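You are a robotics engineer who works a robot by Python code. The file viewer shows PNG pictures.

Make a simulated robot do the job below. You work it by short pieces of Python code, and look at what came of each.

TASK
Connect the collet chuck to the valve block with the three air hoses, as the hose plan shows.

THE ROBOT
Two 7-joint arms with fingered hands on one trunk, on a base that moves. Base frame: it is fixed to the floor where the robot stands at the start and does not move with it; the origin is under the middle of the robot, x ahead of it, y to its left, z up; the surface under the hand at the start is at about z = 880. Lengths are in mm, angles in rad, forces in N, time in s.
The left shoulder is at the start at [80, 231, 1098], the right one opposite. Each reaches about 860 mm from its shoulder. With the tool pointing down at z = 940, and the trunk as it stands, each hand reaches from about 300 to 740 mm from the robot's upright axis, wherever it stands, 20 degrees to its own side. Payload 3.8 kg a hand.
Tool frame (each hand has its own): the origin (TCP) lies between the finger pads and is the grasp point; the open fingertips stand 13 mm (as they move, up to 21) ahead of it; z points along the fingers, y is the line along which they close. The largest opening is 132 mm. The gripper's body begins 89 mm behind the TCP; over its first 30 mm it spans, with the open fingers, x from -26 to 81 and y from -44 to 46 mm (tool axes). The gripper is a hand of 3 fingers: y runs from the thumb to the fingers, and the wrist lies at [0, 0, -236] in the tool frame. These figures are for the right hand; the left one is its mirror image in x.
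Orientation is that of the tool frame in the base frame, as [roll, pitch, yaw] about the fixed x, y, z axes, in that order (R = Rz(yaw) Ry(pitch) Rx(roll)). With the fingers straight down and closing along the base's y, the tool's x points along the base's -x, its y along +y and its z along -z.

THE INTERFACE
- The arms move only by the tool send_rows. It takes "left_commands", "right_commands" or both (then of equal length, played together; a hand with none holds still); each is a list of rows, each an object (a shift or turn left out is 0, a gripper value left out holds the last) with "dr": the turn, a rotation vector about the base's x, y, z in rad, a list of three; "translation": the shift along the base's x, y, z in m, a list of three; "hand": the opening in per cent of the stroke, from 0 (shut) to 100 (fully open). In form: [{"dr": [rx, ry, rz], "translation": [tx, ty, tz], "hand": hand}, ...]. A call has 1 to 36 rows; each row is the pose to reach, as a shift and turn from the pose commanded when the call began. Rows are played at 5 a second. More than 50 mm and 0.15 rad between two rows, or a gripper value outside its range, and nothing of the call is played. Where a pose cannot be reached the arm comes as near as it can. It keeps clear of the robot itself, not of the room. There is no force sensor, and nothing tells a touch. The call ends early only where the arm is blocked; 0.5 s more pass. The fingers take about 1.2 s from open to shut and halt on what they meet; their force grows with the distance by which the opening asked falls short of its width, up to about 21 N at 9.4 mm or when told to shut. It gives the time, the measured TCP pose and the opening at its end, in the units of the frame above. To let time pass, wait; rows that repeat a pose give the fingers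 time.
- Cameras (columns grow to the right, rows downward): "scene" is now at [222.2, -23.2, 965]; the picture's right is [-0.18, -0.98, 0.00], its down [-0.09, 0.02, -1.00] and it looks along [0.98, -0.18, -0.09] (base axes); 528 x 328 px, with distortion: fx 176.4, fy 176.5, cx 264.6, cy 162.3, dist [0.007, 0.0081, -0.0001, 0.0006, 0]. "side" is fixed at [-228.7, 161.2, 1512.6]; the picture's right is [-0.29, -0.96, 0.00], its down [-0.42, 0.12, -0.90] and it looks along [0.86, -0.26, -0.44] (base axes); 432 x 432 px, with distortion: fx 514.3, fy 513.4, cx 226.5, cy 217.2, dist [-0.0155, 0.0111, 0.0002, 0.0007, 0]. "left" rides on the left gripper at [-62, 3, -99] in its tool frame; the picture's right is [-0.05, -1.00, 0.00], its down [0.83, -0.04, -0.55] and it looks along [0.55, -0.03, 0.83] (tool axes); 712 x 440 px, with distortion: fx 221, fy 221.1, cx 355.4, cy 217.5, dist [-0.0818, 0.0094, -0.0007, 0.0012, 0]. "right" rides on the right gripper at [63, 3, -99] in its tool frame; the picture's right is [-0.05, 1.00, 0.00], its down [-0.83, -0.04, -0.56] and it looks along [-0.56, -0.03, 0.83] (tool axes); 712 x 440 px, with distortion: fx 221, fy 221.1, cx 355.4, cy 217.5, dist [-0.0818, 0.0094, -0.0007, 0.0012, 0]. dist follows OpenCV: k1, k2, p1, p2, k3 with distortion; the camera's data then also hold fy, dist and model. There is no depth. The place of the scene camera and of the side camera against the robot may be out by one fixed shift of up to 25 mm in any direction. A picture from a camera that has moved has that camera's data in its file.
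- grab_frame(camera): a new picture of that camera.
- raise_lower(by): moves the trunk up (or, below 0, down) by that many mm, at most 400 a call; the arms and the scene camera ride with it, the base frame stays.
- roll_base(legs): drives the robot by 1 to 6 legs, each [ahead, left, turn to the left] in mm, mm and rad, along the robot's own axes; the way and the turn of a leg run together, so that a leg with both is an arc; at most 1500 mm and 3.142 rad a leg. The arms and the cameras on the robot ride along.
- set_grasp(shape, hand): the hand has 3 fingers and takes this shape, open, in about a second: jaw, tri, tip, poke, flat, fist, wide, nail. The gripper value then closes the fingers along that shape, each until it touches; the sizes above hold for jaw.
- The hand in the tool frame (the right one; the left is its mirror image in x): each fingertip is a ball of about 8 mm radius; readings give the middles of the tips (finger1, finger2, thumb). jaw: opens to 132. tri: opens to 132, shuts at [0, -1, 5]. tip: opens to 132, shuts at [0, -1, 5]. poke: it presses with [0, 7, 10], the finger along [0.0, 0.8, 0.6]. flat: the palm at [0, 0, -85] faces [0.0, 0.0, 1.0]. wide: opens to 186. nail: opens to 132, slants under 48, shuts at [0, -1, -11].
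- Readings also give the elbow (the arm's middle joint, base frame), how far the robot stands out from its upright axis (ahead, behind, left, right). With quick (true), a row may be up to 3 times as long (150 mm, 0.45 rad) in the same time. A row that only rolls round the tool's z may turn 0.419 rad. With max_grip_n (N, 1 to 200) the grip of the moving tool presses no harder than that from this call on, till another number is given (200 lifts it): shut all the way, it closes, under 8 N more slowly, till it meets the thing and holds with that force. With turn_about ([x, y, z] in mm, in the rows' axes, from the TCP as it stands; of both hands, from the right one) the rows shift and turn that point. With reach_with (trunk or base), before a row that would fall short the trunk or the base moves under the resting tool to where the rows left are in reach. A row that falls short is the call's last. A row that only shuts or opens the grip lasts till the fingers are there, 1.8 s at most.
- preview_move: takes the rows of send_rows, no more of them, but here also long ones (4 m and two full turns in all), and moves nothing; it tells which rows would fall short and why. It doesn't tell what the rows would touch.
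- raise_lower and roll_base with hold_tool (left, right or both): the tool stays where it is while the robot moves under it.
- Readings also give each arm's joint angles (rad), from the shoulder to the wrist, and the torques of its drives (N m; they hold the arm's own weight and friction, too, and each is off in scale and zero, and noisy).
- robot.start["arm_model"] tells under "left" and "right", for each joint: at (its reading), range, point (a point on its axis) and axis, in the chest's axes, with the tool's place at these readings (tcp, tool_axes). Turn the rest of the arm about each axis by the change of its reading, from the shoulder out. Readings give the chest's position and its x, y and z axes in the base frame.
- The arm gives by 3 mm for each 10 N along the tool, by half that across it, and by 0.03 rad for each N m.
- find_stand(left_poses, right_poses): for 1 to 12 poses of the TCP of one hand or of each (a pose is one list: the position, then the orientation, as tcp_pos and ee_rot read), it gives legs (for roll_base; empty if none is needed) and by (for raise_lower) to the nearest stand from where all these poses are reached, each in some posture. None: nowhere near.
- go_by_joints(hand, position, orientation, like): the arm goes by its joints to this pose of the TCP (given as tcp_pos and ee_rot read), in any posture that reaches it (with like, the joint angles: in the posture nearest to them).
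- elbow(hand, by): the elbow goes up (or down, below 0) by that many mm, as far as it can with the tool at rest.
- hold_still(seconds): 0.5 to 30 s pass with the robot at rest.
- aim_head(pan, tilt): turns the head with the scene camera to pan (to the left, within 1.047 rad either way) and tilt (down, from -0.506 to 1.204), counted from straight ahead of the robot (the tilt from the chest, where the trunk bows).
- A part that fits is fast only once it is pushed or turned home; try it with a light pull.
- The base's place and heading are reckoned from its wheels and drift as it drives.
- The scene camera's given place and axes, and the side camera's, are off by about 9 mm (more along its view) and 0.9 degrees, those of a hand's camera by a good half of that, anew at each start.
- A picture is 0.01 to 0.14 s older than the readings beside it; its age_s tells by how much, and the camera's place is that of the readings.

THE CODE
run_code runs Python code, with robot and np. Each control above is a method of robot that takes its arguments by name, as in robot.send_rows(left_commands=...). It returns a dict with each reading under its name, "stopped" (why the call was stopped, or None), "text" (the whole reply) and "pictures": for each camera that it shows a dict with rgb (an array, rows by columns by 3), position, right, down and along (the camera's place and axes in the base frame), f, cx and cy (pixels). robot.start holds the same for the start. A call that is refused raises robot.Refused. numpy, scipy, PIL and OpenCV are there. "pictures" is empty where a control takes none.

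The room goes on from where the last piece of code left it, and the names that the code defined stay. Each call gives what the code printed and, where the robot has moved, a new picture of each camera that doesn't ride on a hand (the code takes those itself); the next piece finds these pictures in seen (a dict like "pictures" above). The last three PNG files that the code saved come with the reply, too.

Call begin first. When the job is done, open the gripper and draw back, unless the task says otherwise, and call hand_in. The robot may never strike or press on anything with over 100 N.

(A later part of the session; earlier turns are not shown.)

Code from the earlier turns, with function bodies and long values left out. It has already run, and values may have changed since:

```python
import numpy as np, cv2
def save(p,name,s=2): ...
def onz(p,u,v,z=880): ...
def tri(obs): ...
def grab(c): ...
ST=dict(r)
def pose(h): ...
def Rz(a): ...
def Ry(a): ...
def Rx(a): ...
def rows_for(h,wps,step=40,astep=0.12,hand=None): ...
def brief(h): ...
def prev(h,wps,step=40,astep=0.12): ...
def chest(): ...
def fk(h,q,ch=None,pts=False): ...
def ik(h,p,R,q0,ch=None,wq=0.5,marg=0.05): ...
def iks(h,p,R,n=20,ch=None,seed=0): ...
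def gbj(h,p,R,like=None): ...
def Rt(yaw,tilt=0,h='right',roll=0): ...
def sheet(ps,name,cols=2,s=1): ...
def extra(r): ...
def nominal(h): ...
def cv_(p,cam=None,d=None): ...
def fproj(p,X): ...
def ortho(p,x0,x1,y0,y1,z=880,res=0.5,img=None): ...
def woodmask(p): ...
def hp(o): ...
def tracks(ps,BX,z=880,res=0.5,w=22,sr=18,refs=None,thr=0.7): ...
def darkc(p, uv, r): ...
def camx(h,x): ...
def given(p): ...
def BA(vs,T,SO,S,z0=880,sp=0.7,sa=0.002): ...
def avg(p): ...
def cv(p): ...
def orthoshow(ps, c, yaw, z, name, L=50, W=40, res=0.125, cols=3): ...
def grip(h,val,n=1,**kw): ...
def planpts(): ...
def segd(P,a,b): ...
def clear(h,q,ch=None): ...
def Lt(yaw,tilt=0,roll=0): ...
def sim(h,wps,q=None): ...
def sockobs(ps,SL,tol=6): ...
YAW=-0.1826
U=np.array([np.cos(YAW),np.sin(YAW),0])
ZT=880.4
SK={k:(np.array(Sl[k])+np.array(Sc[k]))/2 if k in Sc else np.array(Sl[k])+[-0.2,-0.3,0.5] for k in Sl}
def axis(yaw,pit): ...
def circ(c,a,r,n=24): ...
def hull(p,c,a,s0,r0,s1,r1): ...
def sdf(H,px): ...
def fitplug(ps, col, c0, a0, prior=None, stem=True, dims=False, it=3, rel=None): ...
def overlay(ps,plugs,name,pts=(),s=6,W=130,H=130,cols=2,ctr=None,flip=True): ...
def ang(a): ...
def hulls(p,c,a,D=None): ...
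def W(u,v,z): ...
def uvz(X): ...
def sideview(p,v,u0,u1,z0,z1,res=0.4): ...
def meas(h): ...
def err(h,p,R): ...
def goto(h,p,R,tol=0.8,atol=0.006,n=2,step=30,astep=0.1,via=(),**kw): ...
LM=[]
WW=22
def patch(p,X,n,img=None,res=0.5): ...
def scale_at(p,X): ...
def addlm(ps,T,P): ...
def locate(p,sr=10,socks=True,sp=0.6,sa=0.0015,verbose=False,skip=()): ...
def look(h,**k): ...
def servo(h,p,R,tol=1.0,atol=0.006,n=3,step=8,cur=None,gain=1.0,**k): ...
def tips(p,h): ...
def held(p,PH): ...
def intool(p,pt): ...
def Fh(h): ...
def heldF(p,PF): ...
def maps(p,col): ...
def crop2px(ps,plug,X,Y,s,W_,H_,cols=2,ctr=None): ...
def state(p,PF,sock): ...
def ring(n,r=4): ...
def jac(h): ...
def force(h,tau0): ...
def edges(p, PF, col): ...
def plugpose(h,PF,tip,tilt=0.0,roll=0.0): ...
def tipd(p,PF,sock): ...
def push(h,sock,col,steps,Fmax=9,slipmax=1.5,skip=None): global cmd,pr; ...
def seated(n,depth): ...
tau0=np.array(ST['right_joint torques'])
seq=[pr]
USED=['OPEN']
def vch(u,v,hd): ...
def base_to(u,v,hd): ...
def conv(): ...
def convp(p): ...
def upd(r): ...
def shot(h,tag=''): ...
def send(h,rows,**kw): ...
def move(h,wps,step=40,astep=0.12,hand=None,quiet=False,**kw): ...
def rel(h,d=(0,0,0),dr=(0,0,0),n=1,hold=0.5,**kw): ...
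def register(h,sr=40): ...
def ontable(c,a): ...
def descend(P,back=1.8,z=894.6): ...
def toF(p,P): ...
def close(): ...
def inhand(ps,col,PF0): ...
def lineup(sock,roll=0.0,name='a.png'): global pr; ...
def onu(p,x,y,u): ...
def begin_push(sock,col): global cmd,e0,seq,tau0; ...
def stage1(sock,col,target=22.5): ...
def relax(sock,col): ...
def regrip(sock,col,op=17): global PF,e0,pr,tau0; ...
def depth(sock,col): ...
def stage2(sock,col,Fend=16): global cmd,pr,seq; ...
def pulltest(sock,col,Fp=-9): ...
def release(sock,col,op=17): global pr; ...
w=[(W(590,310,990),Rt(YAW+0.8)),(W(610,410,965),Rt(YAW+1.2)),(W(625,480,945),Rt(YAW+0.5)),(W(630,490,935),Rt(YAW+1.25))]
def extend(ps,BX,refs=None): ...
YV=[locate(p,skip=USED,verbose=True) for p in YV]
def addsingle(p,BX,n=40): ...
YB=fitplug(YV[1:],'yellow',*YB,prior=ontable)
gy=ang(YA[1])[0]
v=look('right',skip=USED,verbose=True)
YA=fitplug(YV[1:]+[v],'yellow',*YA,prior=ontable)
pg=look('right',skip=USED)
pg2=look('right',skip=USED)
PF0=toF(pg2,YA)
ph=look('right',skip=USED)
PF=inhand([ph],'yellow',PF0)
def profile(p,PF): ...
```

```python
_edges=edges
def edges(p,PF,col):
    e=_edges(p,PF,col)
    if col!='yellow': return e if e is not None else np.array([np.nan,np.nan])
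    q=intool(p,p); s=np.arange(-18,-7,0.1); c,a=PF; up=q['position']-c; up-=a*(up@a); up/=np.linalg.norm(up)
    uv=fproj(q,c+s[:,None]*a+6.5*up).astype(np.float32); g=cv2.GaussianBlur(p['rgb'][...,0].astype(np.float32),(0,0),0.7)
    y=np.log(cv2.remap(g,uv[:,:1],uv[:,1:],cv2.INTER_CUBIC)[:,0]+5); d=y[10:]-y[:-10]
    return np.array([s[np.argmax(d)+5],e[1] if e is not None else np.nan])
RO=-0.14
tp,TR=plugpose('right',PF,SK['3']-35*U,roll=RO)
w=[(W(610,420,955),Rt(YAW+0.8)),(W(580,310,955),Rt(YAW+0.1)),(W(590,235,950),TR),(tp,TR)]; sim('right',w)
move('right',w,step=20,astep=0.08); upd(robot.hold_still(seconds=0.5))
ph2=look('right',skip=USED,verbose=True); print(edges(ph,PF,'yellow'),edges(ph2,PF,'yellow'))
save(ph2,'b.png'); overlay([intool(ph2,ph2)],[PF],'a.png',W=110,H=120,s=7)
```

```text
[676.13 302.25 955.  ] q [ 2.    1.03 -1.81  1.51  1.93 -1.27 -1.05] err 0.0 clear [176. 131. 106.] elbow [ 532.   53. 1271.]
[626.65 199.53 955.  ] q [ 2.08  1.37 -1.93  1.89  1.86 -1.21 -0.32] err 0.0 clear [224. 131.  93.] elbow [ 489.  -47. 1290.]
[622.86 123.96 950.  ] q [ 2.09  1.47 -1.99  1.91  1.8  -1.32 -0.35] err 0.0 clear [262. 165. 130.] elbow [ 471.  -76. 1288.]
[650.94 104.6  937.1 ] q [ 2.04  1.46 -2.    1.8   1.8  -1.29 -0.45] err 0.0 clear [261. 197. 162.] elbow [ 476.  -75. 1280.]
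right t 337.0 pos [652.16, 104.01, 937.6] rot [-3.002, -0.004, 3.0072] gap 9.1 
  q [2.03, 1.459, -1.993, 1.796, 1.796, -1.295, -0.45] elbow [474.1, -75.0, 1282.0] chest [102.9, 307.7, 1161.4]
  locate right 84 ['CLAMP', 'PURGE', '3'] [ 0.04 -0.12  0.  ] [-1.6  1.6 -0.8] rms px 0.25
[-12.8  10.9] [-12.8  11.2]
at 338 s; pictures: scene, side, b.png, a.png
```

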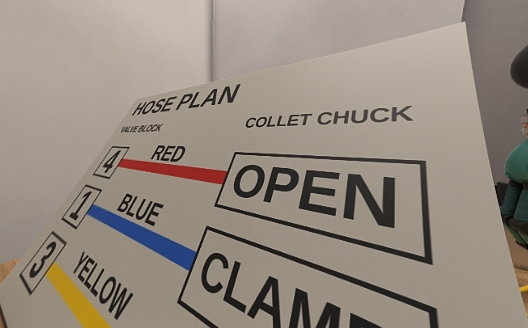

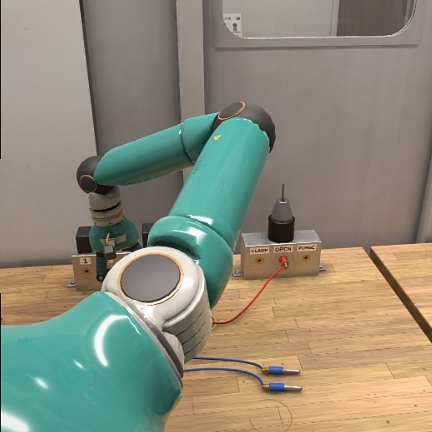

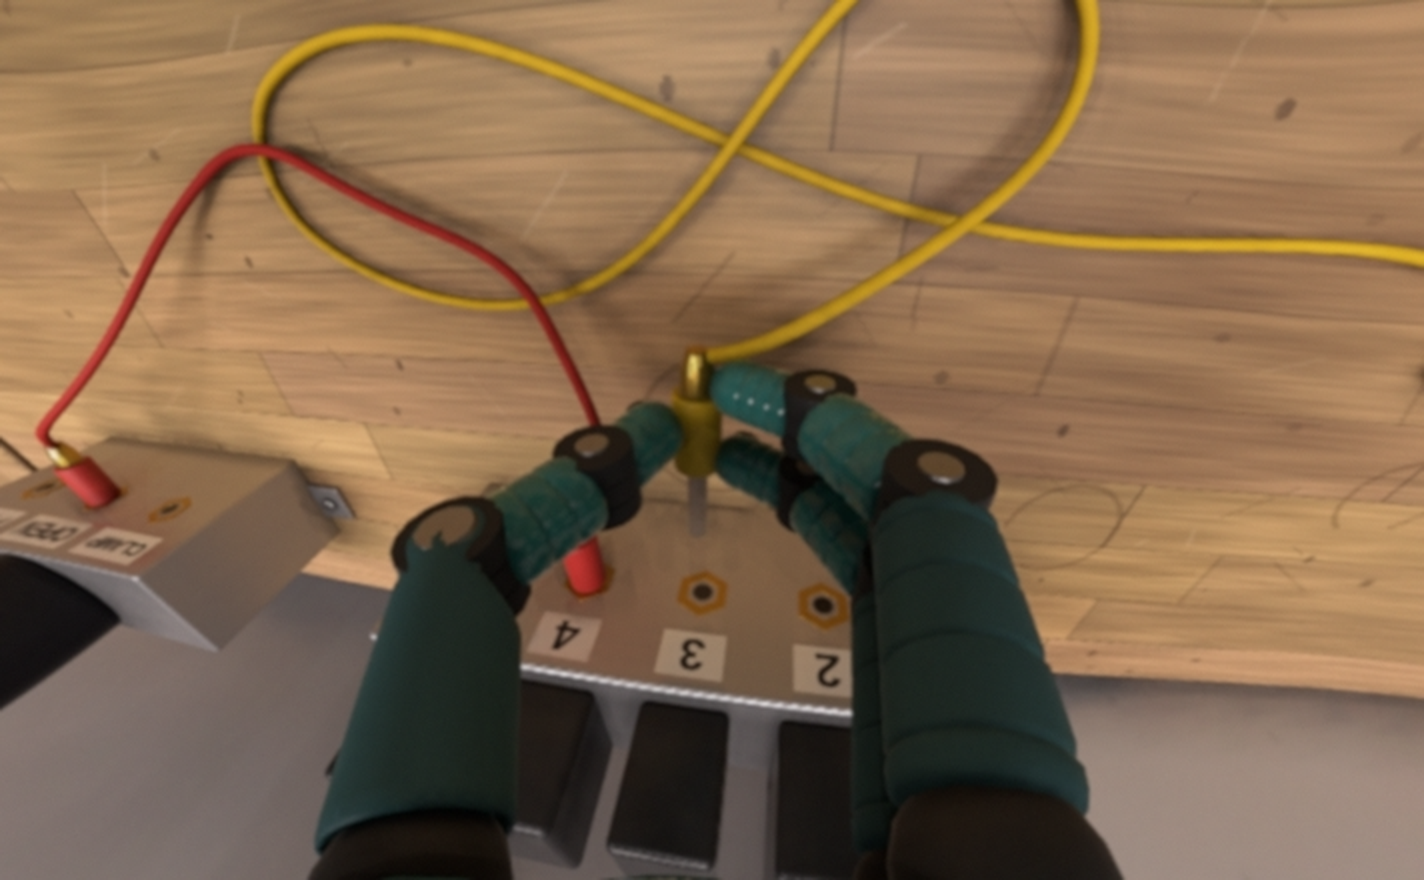

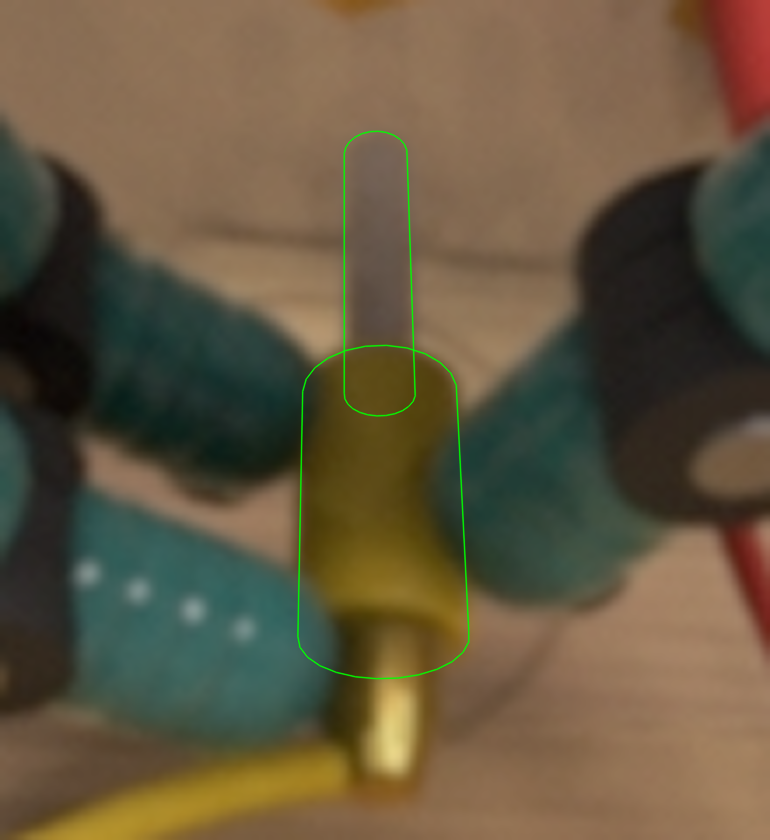

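```python
PF=(PF[0],axis(np.radians(-3.2),0.0))
lineup('3',roll=RO,name='b.png')
begin_push('3','yellow'); push('right','3','yellow',[3.5,3.5,3.5],Fmax=3)
overlay(seq[-3:],[],'a.png',pts=[ring('3')],W=100,H=130,s=5,ctr=SK['3']-20*U,cols=3)
```

```text
right at uvz [651.85 220.88 937.28] err [-0.67  0.3  -0.17] [ 3. -2.  0.] (86, ['CLAMP', '3']) t 340.2
  tip-socket (u,v,z) [-4.3  -0.21  0.12] angle [-0.02 -0.07] gap 9.1 tau [14.25, 0.94, 3.78, -2.23, -0.03, -0.15, 0.0]
cmd -0.8 tip [-0.66 -0.4  -0.05] F [-0.05  0.03  0.44] slip [0.  0.1] gap 9.1 ang [-0.03 -0.11]
cmd 2.7 tip [ 2.77  0.35 -0.12] F [0.11 0.28 0.31] slip [0. 0.] gap 9.1 ang [-0.04 -0.11]
cmd 6.2 tip [ 6.42 -0.41 -0.03] F [-0.09 -0.17  0.28] slip [0. 0.] gap 9.1 ang [-0.01 -0.1 ]
at 343 s; pictures: scene, side, b.png, a.png
```

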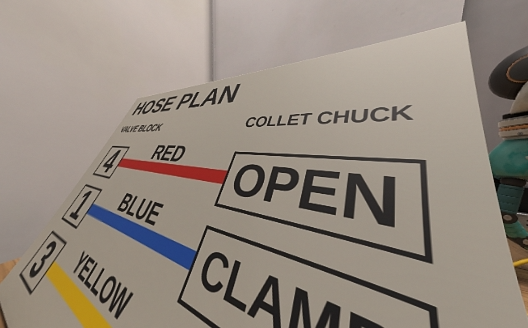

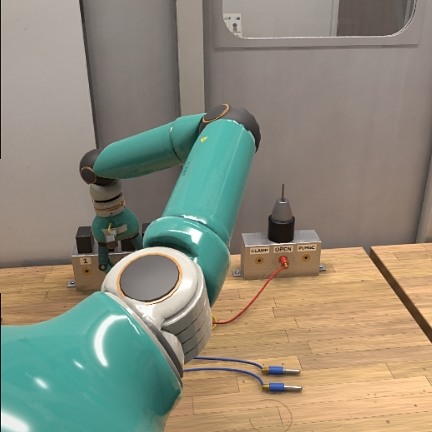

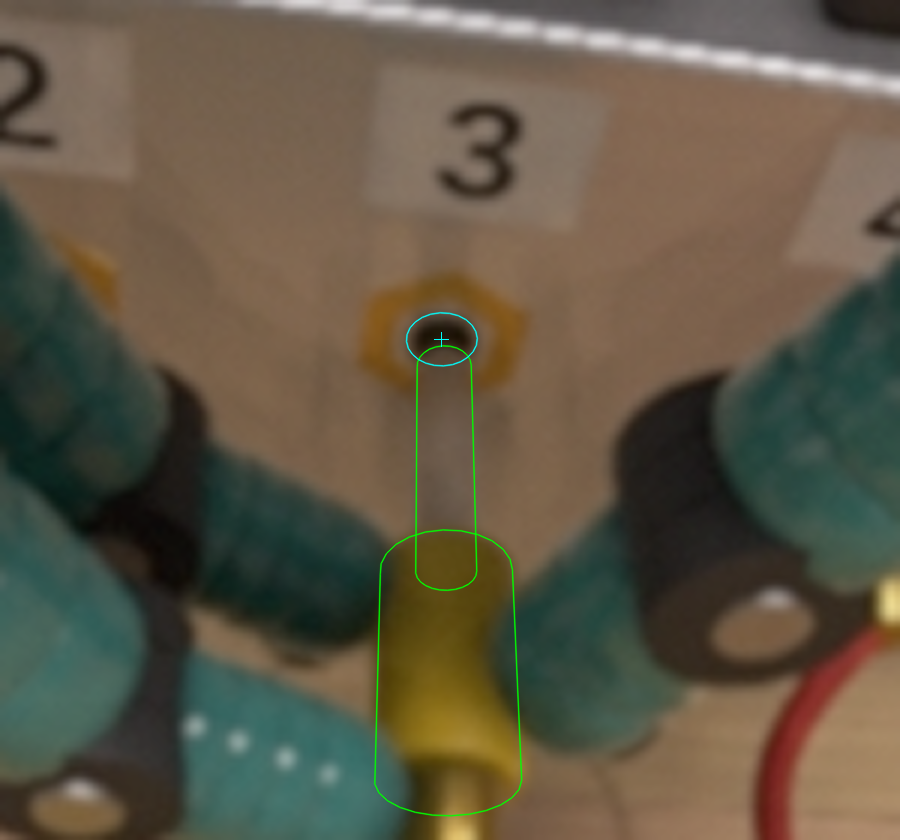

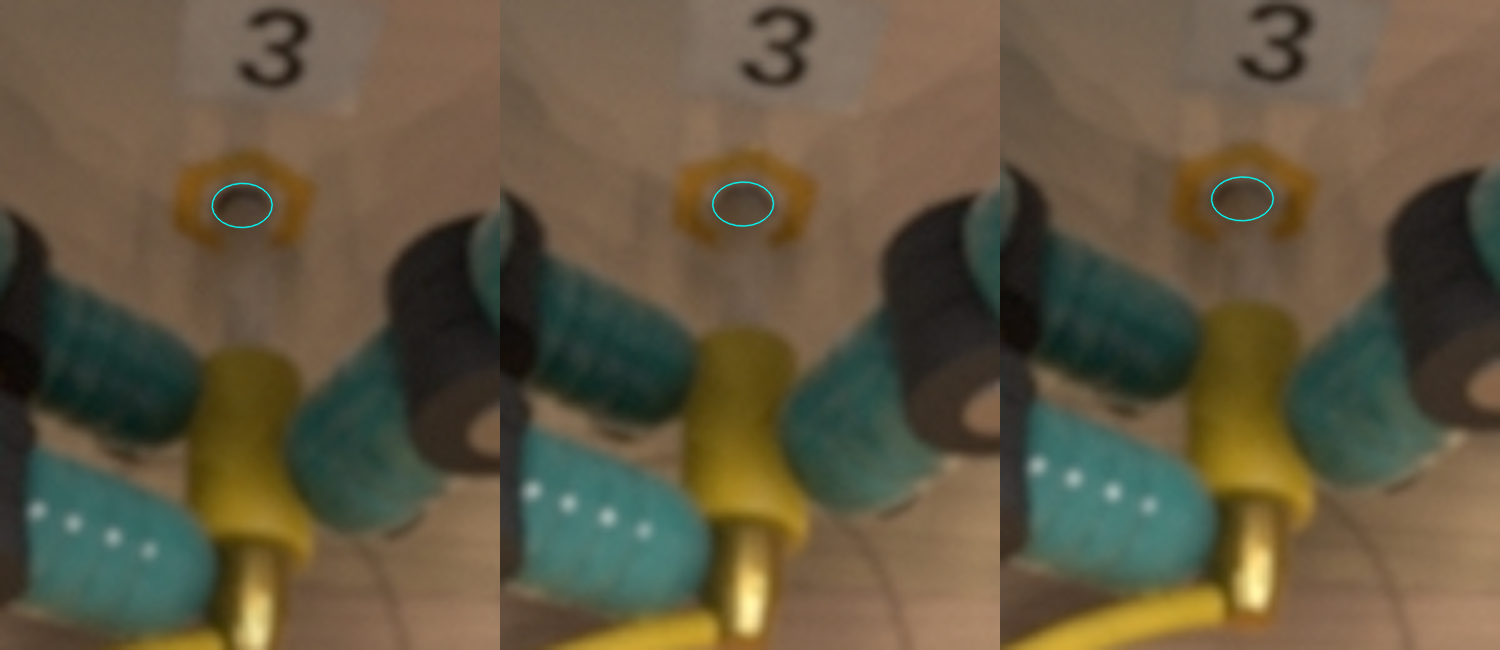

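```python
stage1('3','yellow'); dep=regrip('3','yellow',op=16)
```

```text
cmd 9.2 tip [ 8.86 -0.13 -0.83] F [ 2.17 -0.37  0.18] slip [0.  0.3] gap 8.9 ang [ 0.05 -0.11]
cmd 12.2 tip [10.39  0.25 -0.61] F [4.2  0.34 0.93] slip [0.  0.1] gap 9.0 ang [ 0.01 -0.31]
cmd 15.2 tip [14.03  0.19 -0.4 ] F [2.85 0.02 0.88] slip [0.  0.5] gap 9.0 ang [ 0.02 -0.18]
cmd 18.2 tip [16.36  0.38 -0.12] F [4.83 0.45 1.18] slip [-0.4  0.3] gap 9.0 ang [-0.01 -0.32]
cmd 20.2 tip [17.57  0.45  0.05] F [6.85 0.64 1.92] slip [-0.4  0.5] gap 9.0 ang [ 0.02 -0.35]
cmd 22.2 tip [18.08  0.5   0.12] F [8.38 0.39 2.16] slip [-0.6  0.3] gap 9.0 ang [ 0.06 -0.41]
cmd 24.2 tip [19.31  0.27 -0.12] F [11.26  0.46  2.49] slip [-1.   0.2] gap 9.0 ang [ 0.07 -0.67]
cmd 26.2 tip [21.63  0.2  -0.34] F [9.38 0.75 1.14] slip [-0.6 -0.1] gap 9.0 ang [ 0.02 -0.42]
cmd 28.2 tip [24.07  0.21 -0.04] F [9.18 0.24 1.86] slip [-0.6 -0.2] gap 9.0 ang [ 0.08 -0.41]
cmd 23.6 tip [23.67  0.2   0.28] F [3.06 0.12 1.29] slip [0.  0.3] gap 9.0 ang [ 0.05 -0.11]
cmd 22.1 tip [23.33  0.03  0.45] F [-1.7  -0.67  0.27] slip [0.  0.4] gap 9.1 ang [0.06 0.06]
gap 21.8 [[12.0, 18.9, 6.2], [-11.6, 18.6, 4.6], [-0.6, -20.1, 4.3]]
right at uvz [673.45 220.59 936.42] err [-0.35  0.41 -0.21] [0. 0. 1.] (85, ['5']) t 357.3
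depth 23.327088985469217 [ 8.28 -0.09 -6.17] [-12.6  12.8]
at 357 s; pictures: scene, side, a.png
```

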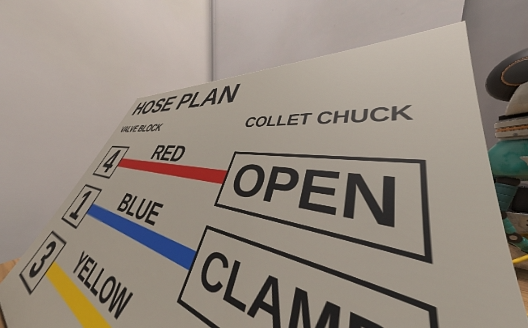

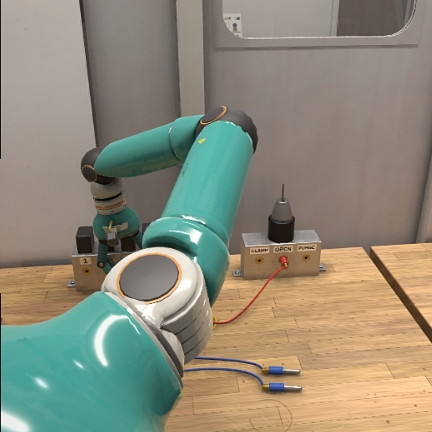

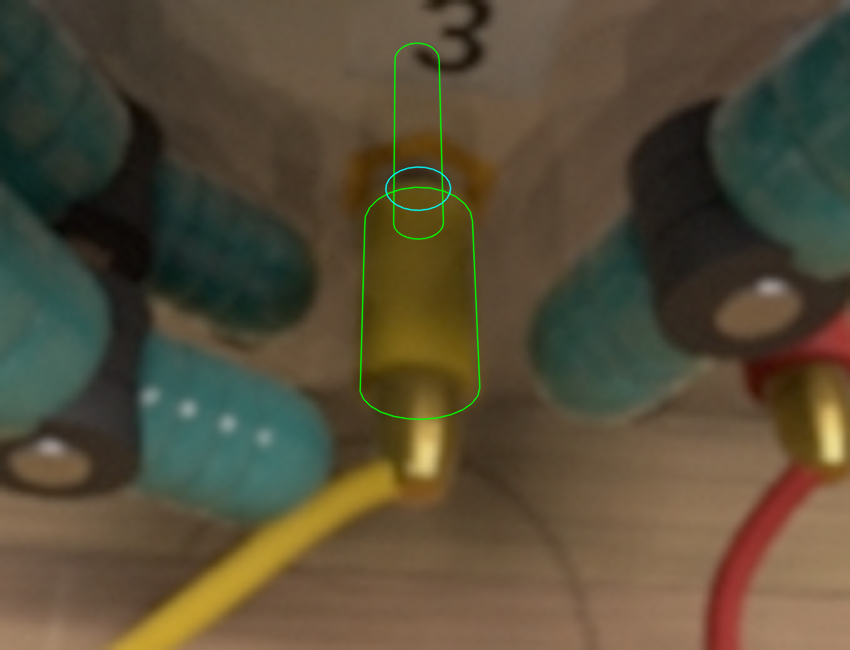

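```python
def pulltest(sock,col,Fp=-5):
    relax(sock,col); d0=depth(sock,col)
    for i in range(5):
        push('right',sock,col,[-1.5],Fmax=99,slipmax=99); F=force('right',tau0)[0]; d=depth(sock,col)
        if F<Fp+0.7 or d<d0-1.0: break
    print('PULL %.1f N: depth %.1f -> %.1f'%(F,d0,d))
    push('right',sock,col,[6,3,1.5,1.5,1.5],Fmax=11.5,slipmax=99); print('reseated %.1f'%depth(sock,col)); relax(sock,col)
stage2('3','yellow',Fend=15)
overlay([seq[0],seq[-1]],[seated('3',27.4)],'b.png',pts=[ring('3')],W=100,H=130,s=6,ctr=SK['3']-20*U)
d=depth('3','yellow')
if d>26.3:
    pulltest('3','yellow'); pb=release('3','yellow',op=16); save(pb,'c.png')
```

```text
gap 8.9 [[11.5, 13.3, 7.4], [-12.5, 12.5, 4.7], [0.6, -16.1, 5.2]]
gap 6.5 [[11.2, 11.3, 5.8], [-13.1, 11.1, 4.8], [-0.3, -12.7, 3.8]]
closed [ 2.12 -0.43  0.78] 23.203475584523538
cmd 26.6 tip [22.99  0.41 -0.16] F [7.38 0.49 1.29] slip [0.4 0.2] gap 6.3 ang [-0.11 -0.24]
cmd 28.6 tip [23.56  0.26 -0.14] F [ 9.77 -0.01  1.75] slip [ 0.  -0.1] gap 6.3 ang [-0.06 -0.47]
    depth 23.6
cmd 30.6 tip [25.62  0.34 -0.22] F [9.69 0.22 1.43] slip [-0.1  4.7] gap 6.3 ang [-0.05 -0.5 ]
    depth 25.5
cmd 32.6 tip [27.16  0.38 -0.75] F [10.95  0.32  0.41] slip [-0.1  3.5] gap 6.3 ang [-0.09 -0.6 ]
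    depth 27.1
cmd 34.6 tip [28.46  0.46 -0.47] F [13.57 -0.26  1.85] slip [-0.7  1.6] gap 6.3 ang [-0.11 -0.68]
    depth 27.8
cmd 36.6 tip [28.71  0.48 -0.6 ] F [16.08 -0.25  2.56] slip [-0.7  1.5] gap 6.3 ang [-0.1  -0.84]
    depth 28.0
cmd 28.6 tip [27.9   0.68 -0.44] F [ 4.35  0.58 -2.99] slip [0.  2.6] gap 6.3 ang [-0.08 -0.09]
cmd 26.4 tip [27.72  0.81 -0.2 ] F [ 1.32  0.81 -2.02] slip [0.5 2.7] gap 6.2 ang [-0.11  0.04]
cmd 24.9 tip [27.51  0.92  0.01] F [-1.39  1.02 -1.88] slip [0.5 2.6] gap 6.2 ang [-0.15  0.14]
cmd 23.4 tip [27.3   0.81  0.18] F [-3.15  0.49 -1.83] slip [0.6 2.9] gap 6.2 ang [-0.13  0.31]
cmd 21.9 tip [27.09  0.58  0.41] F [-5.81 -0.55 -2.06] slip [1.1 3.1] gap 6.2 ang [-0.06  0.46]
PULL -5.8 N: depth 28.2 -> 28.2
cmd 27.9 tip [27.58  0.65 -0.13] F [ 1.74  0.67 -1.28] slip [0.5 2.6] gap 6.1 ang [-0.03 -0.03]
cmd 30.9 tip [27.88  0.61 -0.31] F [ 6.76  0.03 -0.62] slip [0.  2.4] gap 6.1 ang [-0.03 -0.25]
cmd 32.4 tip [28.12  0.6  -0.44] F [ 9.77 -0.4   0.12] slip [-0.1  2.2] gap 6.1 ang [-0.05 -0.37]
cmd 33.9 tip [28.51  0.68 -0.63] F [13.55 -0.25  0.23] slip [-0.7  1.8] gap 6.1 ang [-0.06 -0.6 ]
reseated 27.8
cmd 27.1 tip [27.79  0.42  0.06] F [ 2.19 -1.72 -1.03] slip [0.  2.5] gap 6.0 ang [0.01 0.  ]
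cmd 26.0 tip [27.66  0.3   0.06] F [-0.44 -1.81 -1.79] slip [0.5 2.7] gap 6.0 ang [-0.01  0.03]
gap 23.3 [[11.2, 20.8, 5.0], [-12.6, 18.4, 5.6], [0.4, -20.4, 3.7]]
edges vs 27.4 seat [-10.5  16.1]
at 382 s; pictures: scene, side, b.png, a.png, c.png
```

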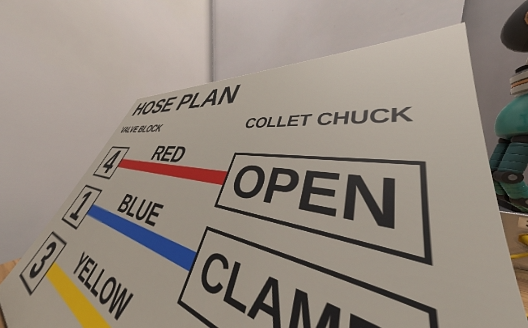

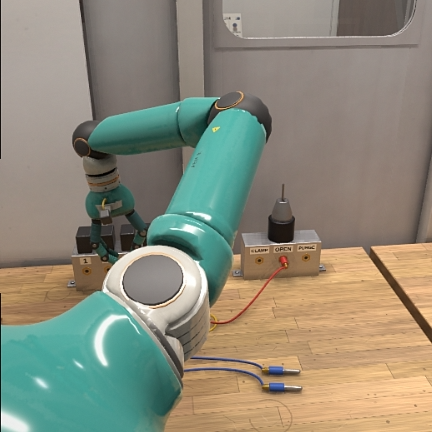

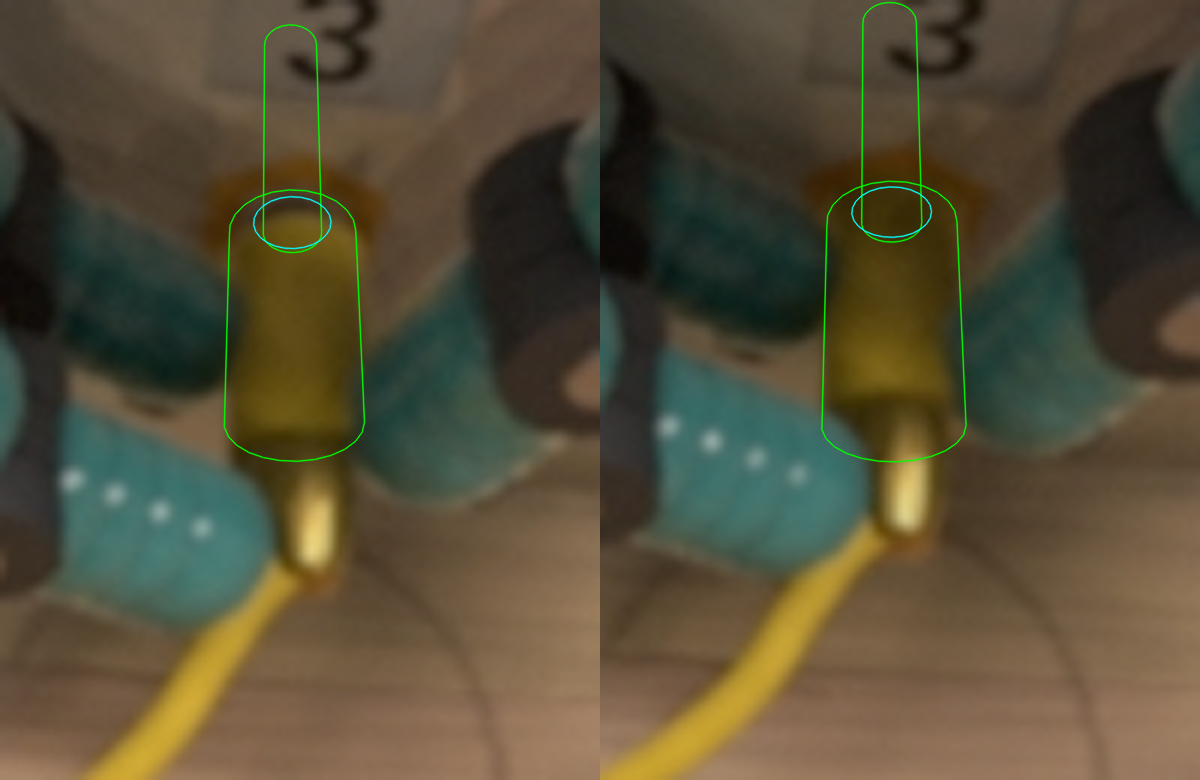

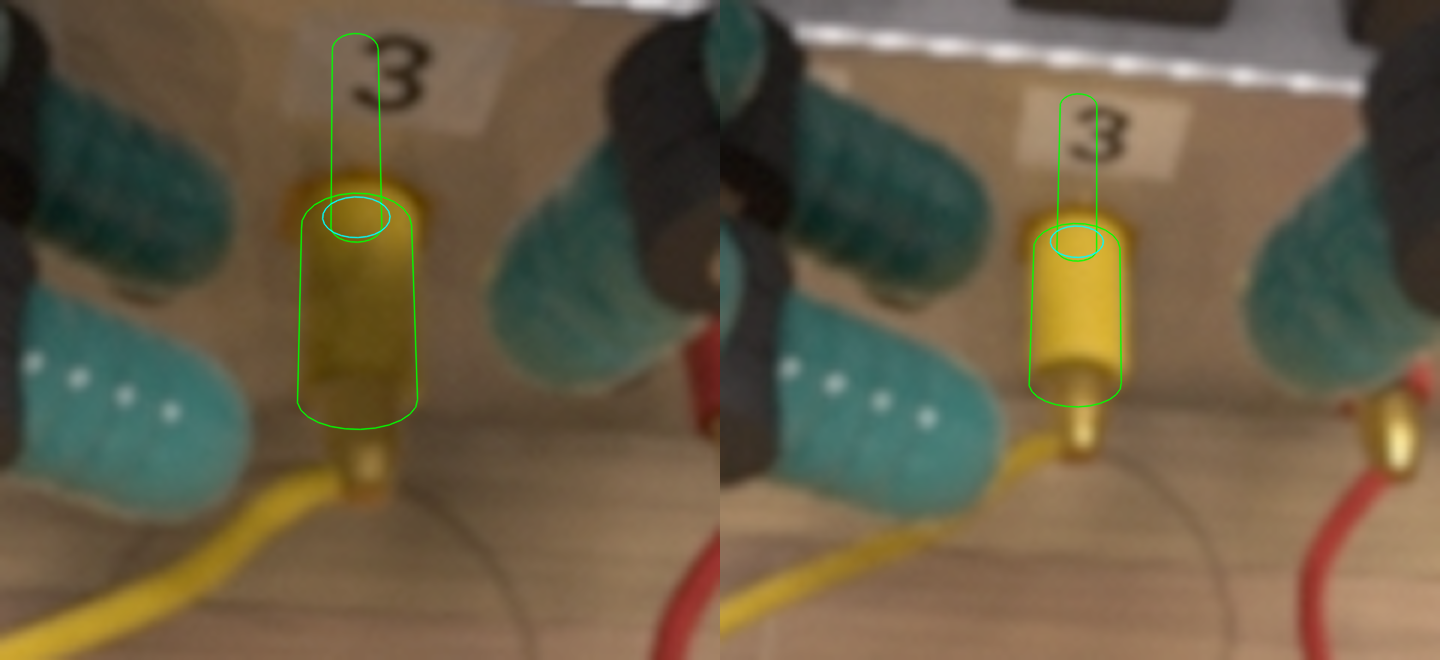

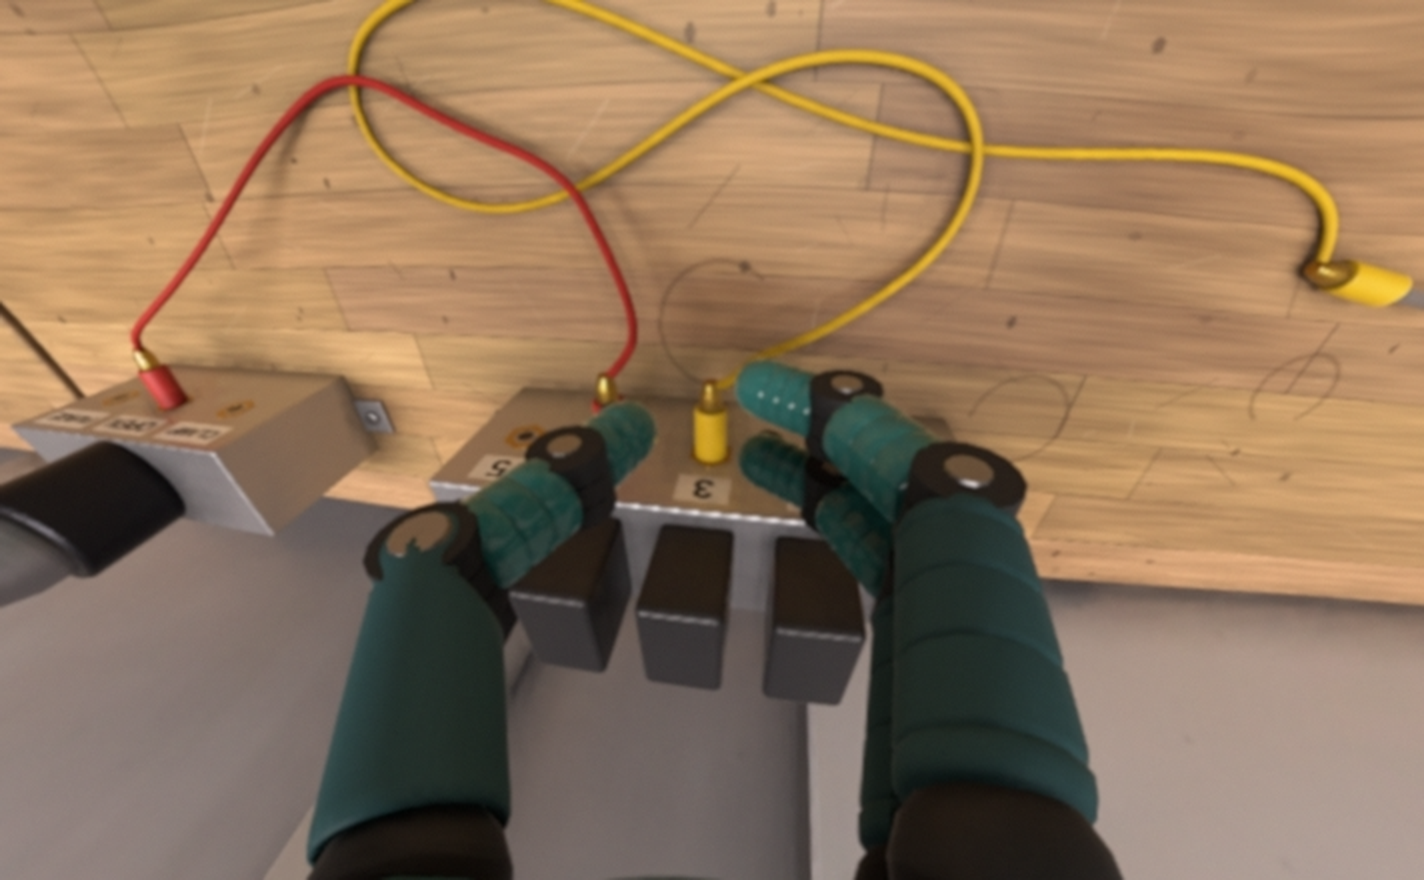

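```python
grip('right',20)
w=[(W(600,300,1000),Rt(YAW+0.4)),(W(600,440,960),Rt(YAW+0.6))]; sim('right',w)
move('right',w,step=30); upd(robot.hold_still(seconds=0.5)); v0=look('right',skip=USED,verbose=True)
g=onz(pb,1375/2,283/2,887.2); print(uvz(g),uvz(YB[0]))
YB=fitplug([v0],'yellow',*YB,prior=ontable,it=4); print(uvz(YB[0]),np.degrees(ang(YB[1])))
gy=ang(YB[1])[0]; move('right',[(YB[0]+[0,0,35],Rt(gy))],step=20,quiet=True); upd(robot.hold_still(seconds=0.5)); print(clear('right',ST['right_joint angles']))
v1=look('right',skip=USED,verbose=True); YB=fitplug([v0,v1],'yellow',*YB,prior=ontable,it=4); print(uvz(YB[0]),np.degrees(ang(YB[1])))
overlay([v0,v1],[YB],'a.png',W=120,H=120,s=6)
```

```text
gap 26.2 [[11.5, 20.7, 4.9], [-12.1, 21.3, 5.6], [-0.4, -21.9, 4.1]]
[ 644.5   186.06 1000.  ] q [ 2.12  1.4  -1.88  1.8   1.93 -1.32 -0.72] err 0.0 clear [261. 170. 120.] elbow [ 480.  -56. 1301.]
[669.92 323.73 960.  ] q [ 2.02  0.97 -1.82  1.48  1.96 -1.26 -0.82] err 0.0 clear [194. 121.  97.] elbow [ 532.   70. 1276.]
right t 384.5 pos [667.07, 323.54, 959.7] rot [-3.138, 0.0, -2.7218] gap 26.3 
  q [2.025, 0.979, -1.817, 1.503, 1.946, -1.264, -0.806] elbow [531.6, 67.0, 1273.6] chest [102.8, 307.0, 1161.4]
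  locate right 21 ['2', '1'] [-0.34  0.11 -0.22] [-0.7  0.9  1.7] rms px 0.15
[612.02 498.63 887.2 ] [611.79 492.14 887.29]
[613.91 492.53 887.2 ] [60.89  1.14]
[143. 106. 115.]
  locate right 25 [] [0.02 0.25 0.48] [ 0.1 -0.5  0.1] rms px 0.09
[611.85 492.01 887.43] [68.82  0.72]
at 387 s; pictures: scene, side, a.png
```

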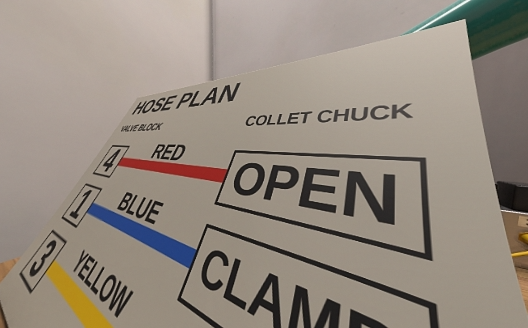

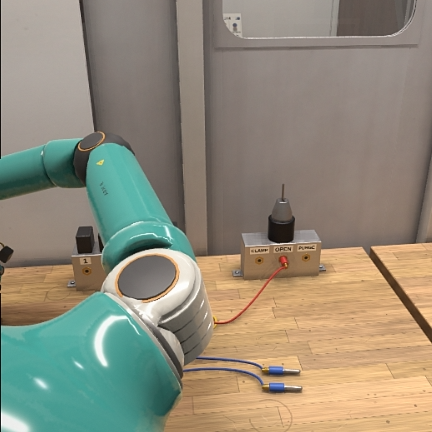

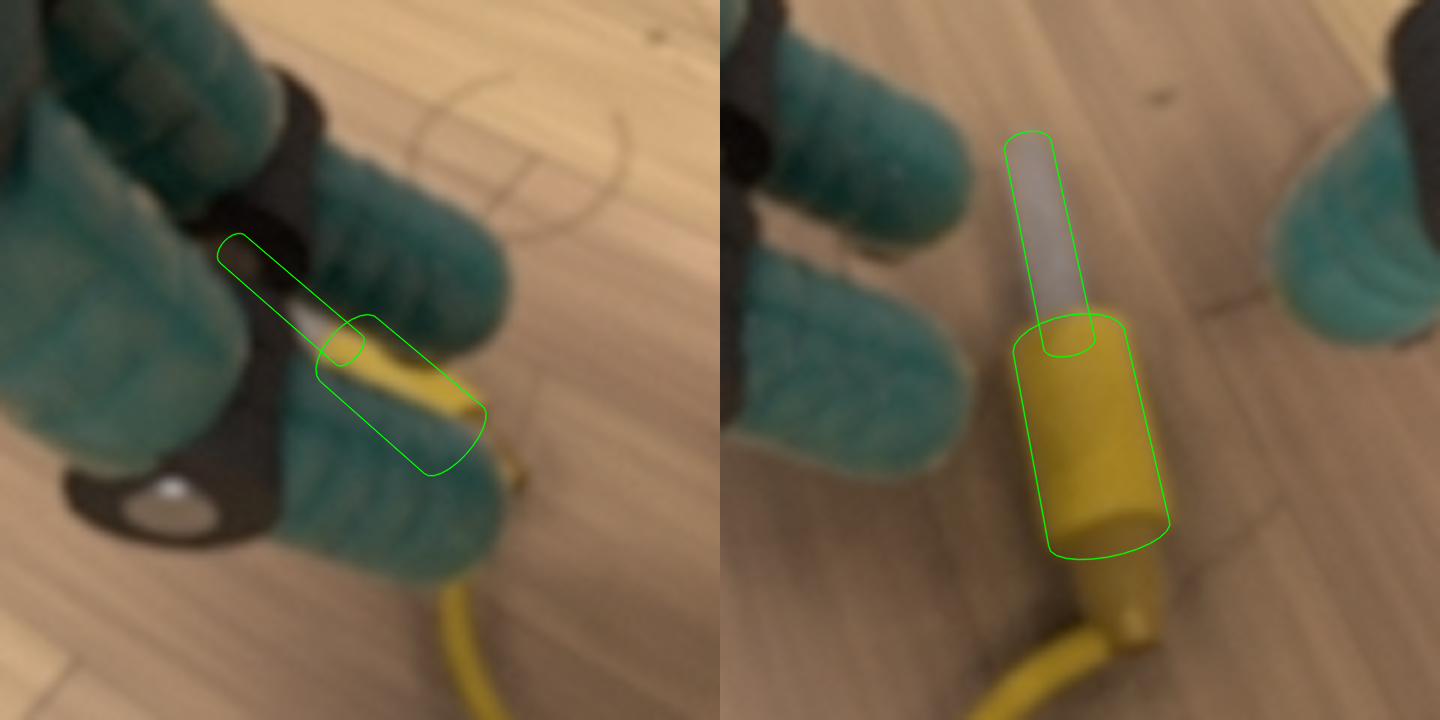

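```python
YB=(np.array([*YB[0][:2],887.2]),YB[1])
pg=descend(YB,z=894.4); PF0=toF(pg,YB); print(PF0[0],np.degrees(ang(PF0[1])))
close(); pg2=look('right',skip=USED); PF0=toF(pg2,YB); print(PF0[0],np.degrees(ang(PF0[1])))
rel('right',(0,0,40),n=5); ph=look('right',skip=USED)
PF=inhand([ph],'yellow',PF0)
overlay([intool(pg,pg),intool(ph,ph)],[PF],'a.png',W=110,H=120,s=7)
tp,TR=plugpose('right',PF,SK['PURGE']-35*U,roll=0.0)
wB=[(W(590,400,935),Rt(YAW+1.0)),(W(555,280,935),Rt(YAW+0.3)),(W(520,170,940),Rt(YAW)),(W(520,40,945),Rt(YAW)),(W(560,-110,950),Rt(YAW)),(W(585,-162,945),TR),(tp,TR),(tp+70*U,TR)]
sim('right',wB); prev('right',wB);
```

```text
right at uvz [610.96 490.56 907.9 ] err [ 0.48 -0.42  0.5 ] [-4. -1. -2.] (24, []) t 388.5
right at uvz [611.12 490.4  896.26] err [ 0.36 -0.23  0.64] [-3. -0.  7.] (20, []) t 391.7
right at uvz [611.23 490.31 895.08] err [ 0.26 -0.12 -0.68] [ 5.  3. -2.] (20, []) t 392.7
[ 1.81 -0.25 -7.87] [-0.14  0.9 ]
gap 7.5 [[12.2, 12.7, 5.3], [-11.3, 12.8, 4.4], [-0.7, -13.8, 4.2]]
gap 8.1 [[11.9, 11.7, 5.3], [-12.1, 12.1, 4.9], [0.2, -10.9, 4.1]]
[ 1.88 -0.23 -8.  ] [-0.13  0.9 ]
in hand [ 1.95  0.5  -7.48] [-1.15 -0.08] tip [42.44 -0.31 -7.54]
[652.83 286.21 935.  ] q [ 1.96  1.09 -1.8   1.65  1.87 -1.22 -1.17] err 0.0 clear [215. 116.  86.] elbow [ 528.   31. 1266.]
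[596.62 174.56 935.  ] q [ 2.01  1.46 -1.91  2.03  1.77 -1.17 -0.47] err 0.0 clear [236. 114.  78.] elbow [ 475.  -76. 1281.]
[542.22  72.75 940.  ] q [ 2.    1.86 -1.94  2.26  1.69 -1.24 -0.3 ] err 0.0 clear [264. 198. 162.] elbow [ 384. -164. 1268.]
[518.62 -55.09 945.  ] q [ 1.96  2.24 -1.94  2.2   1.68 -1.34 -0.73] err 0.0 clear [264. 259. 223.] elbow [ 271. -210. 1246.]
[ 530.72 -209.86  950.  ] q [ 1.95  2.35 -1.98  1.77  1.74 -1.38 -1.27] err 0.0 clear [264. 398. 362.] elbow [ 236. -215. 1238.]
[ 545.86 -265.54  945.  ] q [ 1.97  2.29 -2.06  1.53  1.79 -1.35 -1.49] err 0.0 clear [264. 511. 497.] elbow [ 257. -213. 1239.]
[ 581.89 -272.78  938.06] q [ 1.98  2.15 -2.15  1.36  1.88 -1.3  -1.55] err 0.0 clear [264. 501. 509.] elbow [ 299. -204. 1246.]
[ 650.73 -285.49  938.06] q [ 1.8   1.84 -2.19  0.97  2.2  -1.25 -1.75] err 0.0 clear [263. 450. 536.] elbow [ 387. -168. 1252.]
26 every row is in reach
right fingertips at the last pose, as now bent (base frame): [[640.0, -275.0, 933.0], [663.0, -279.0, 933.0], [648.0, -300.0, 934.0]]
at 397 s; pictures: scene, side, a.png
```

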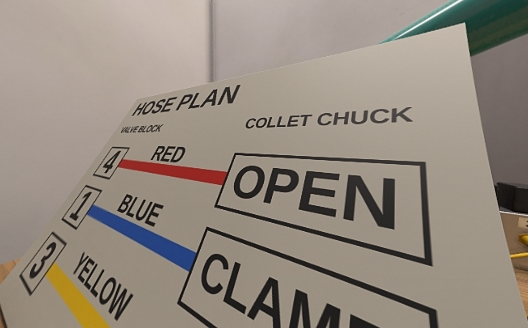

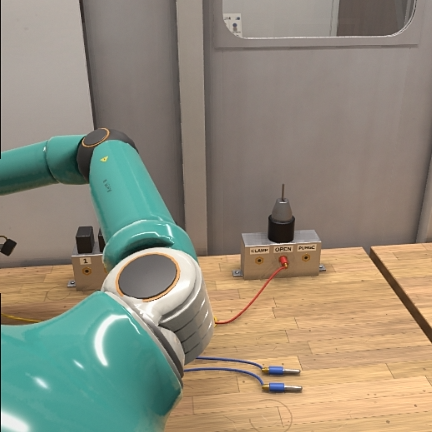

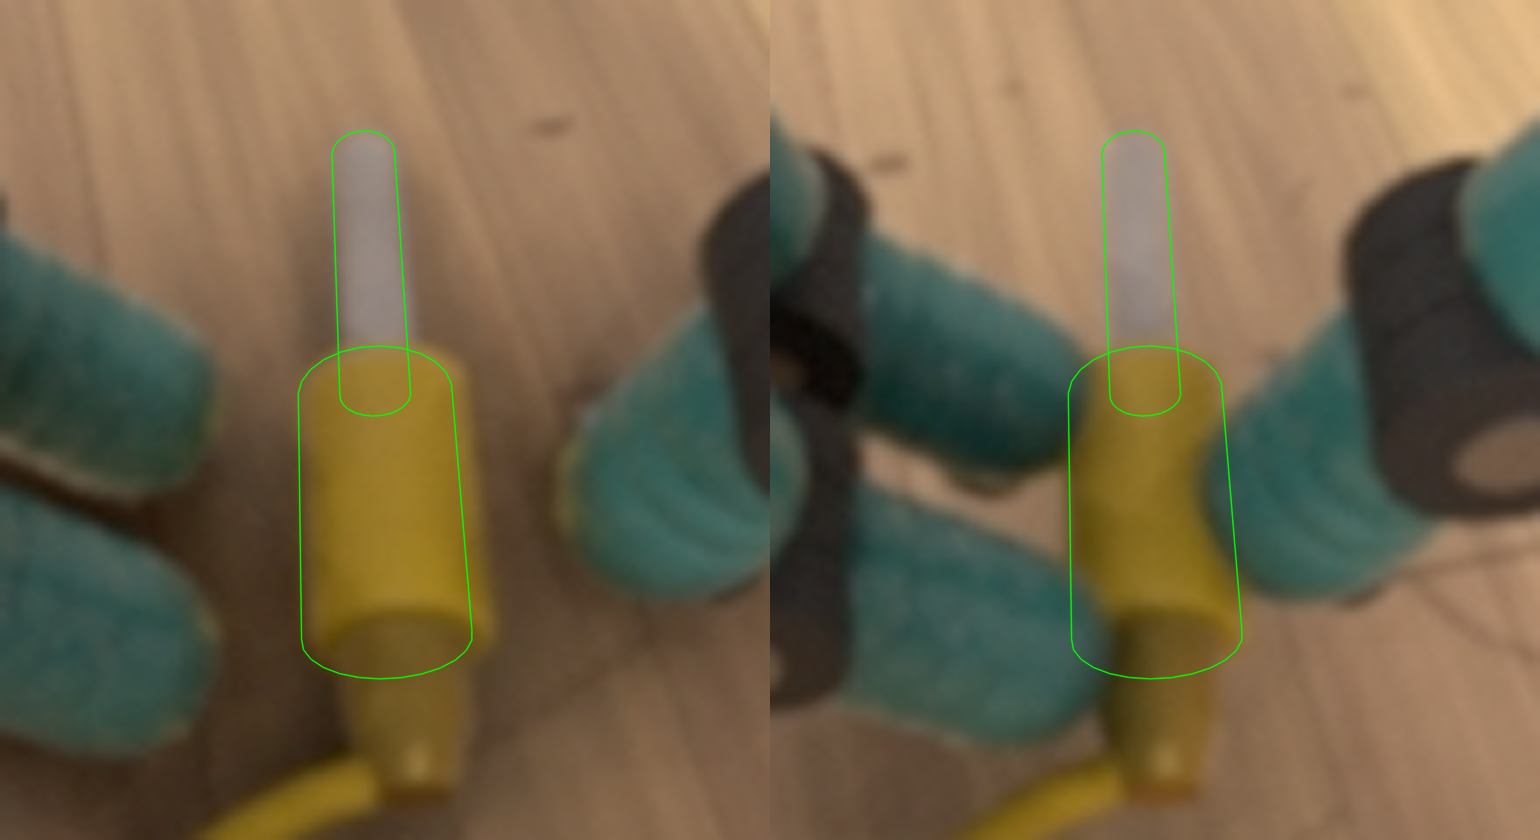

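```python
move('right',[(W(590,400,945),Rt(YAW+1.0)),(W(550,280,950),Rt(YAW+0.3)),(W(515,170,945),Rt(YAW)),(W(510,60,945),Rt(YAW))],step=20,astep=0.08); upd(robot.hold_still(seconds=0.5))
ph2=look('right',skip=USED,verbose=True); print(edges(ph,PF,'yellow'),edges(ph2,PF,'yellow')); save(ph2,'b.png')
```

```text
right t 403.0 pos [511.17, -33.9, 947.2] rot [3.135, 0.001, 2.9642] gap 7.5 
  q [2.033, 2.236, -1.972, 2.262, 1.665, -1.363, -0.656] elbow [277.1, -210.9, 1238.6] chest [101.8, 308.4, 1160.2]
  locate right 90 ['2', '1'] [ 1.01 -0.1  -0.72] [-2.   0.8  1.1] rms px 0.22
[-12.6  10.9] [-12.5  11.3]
at 403 s; pictures: scene, side, b.png
```

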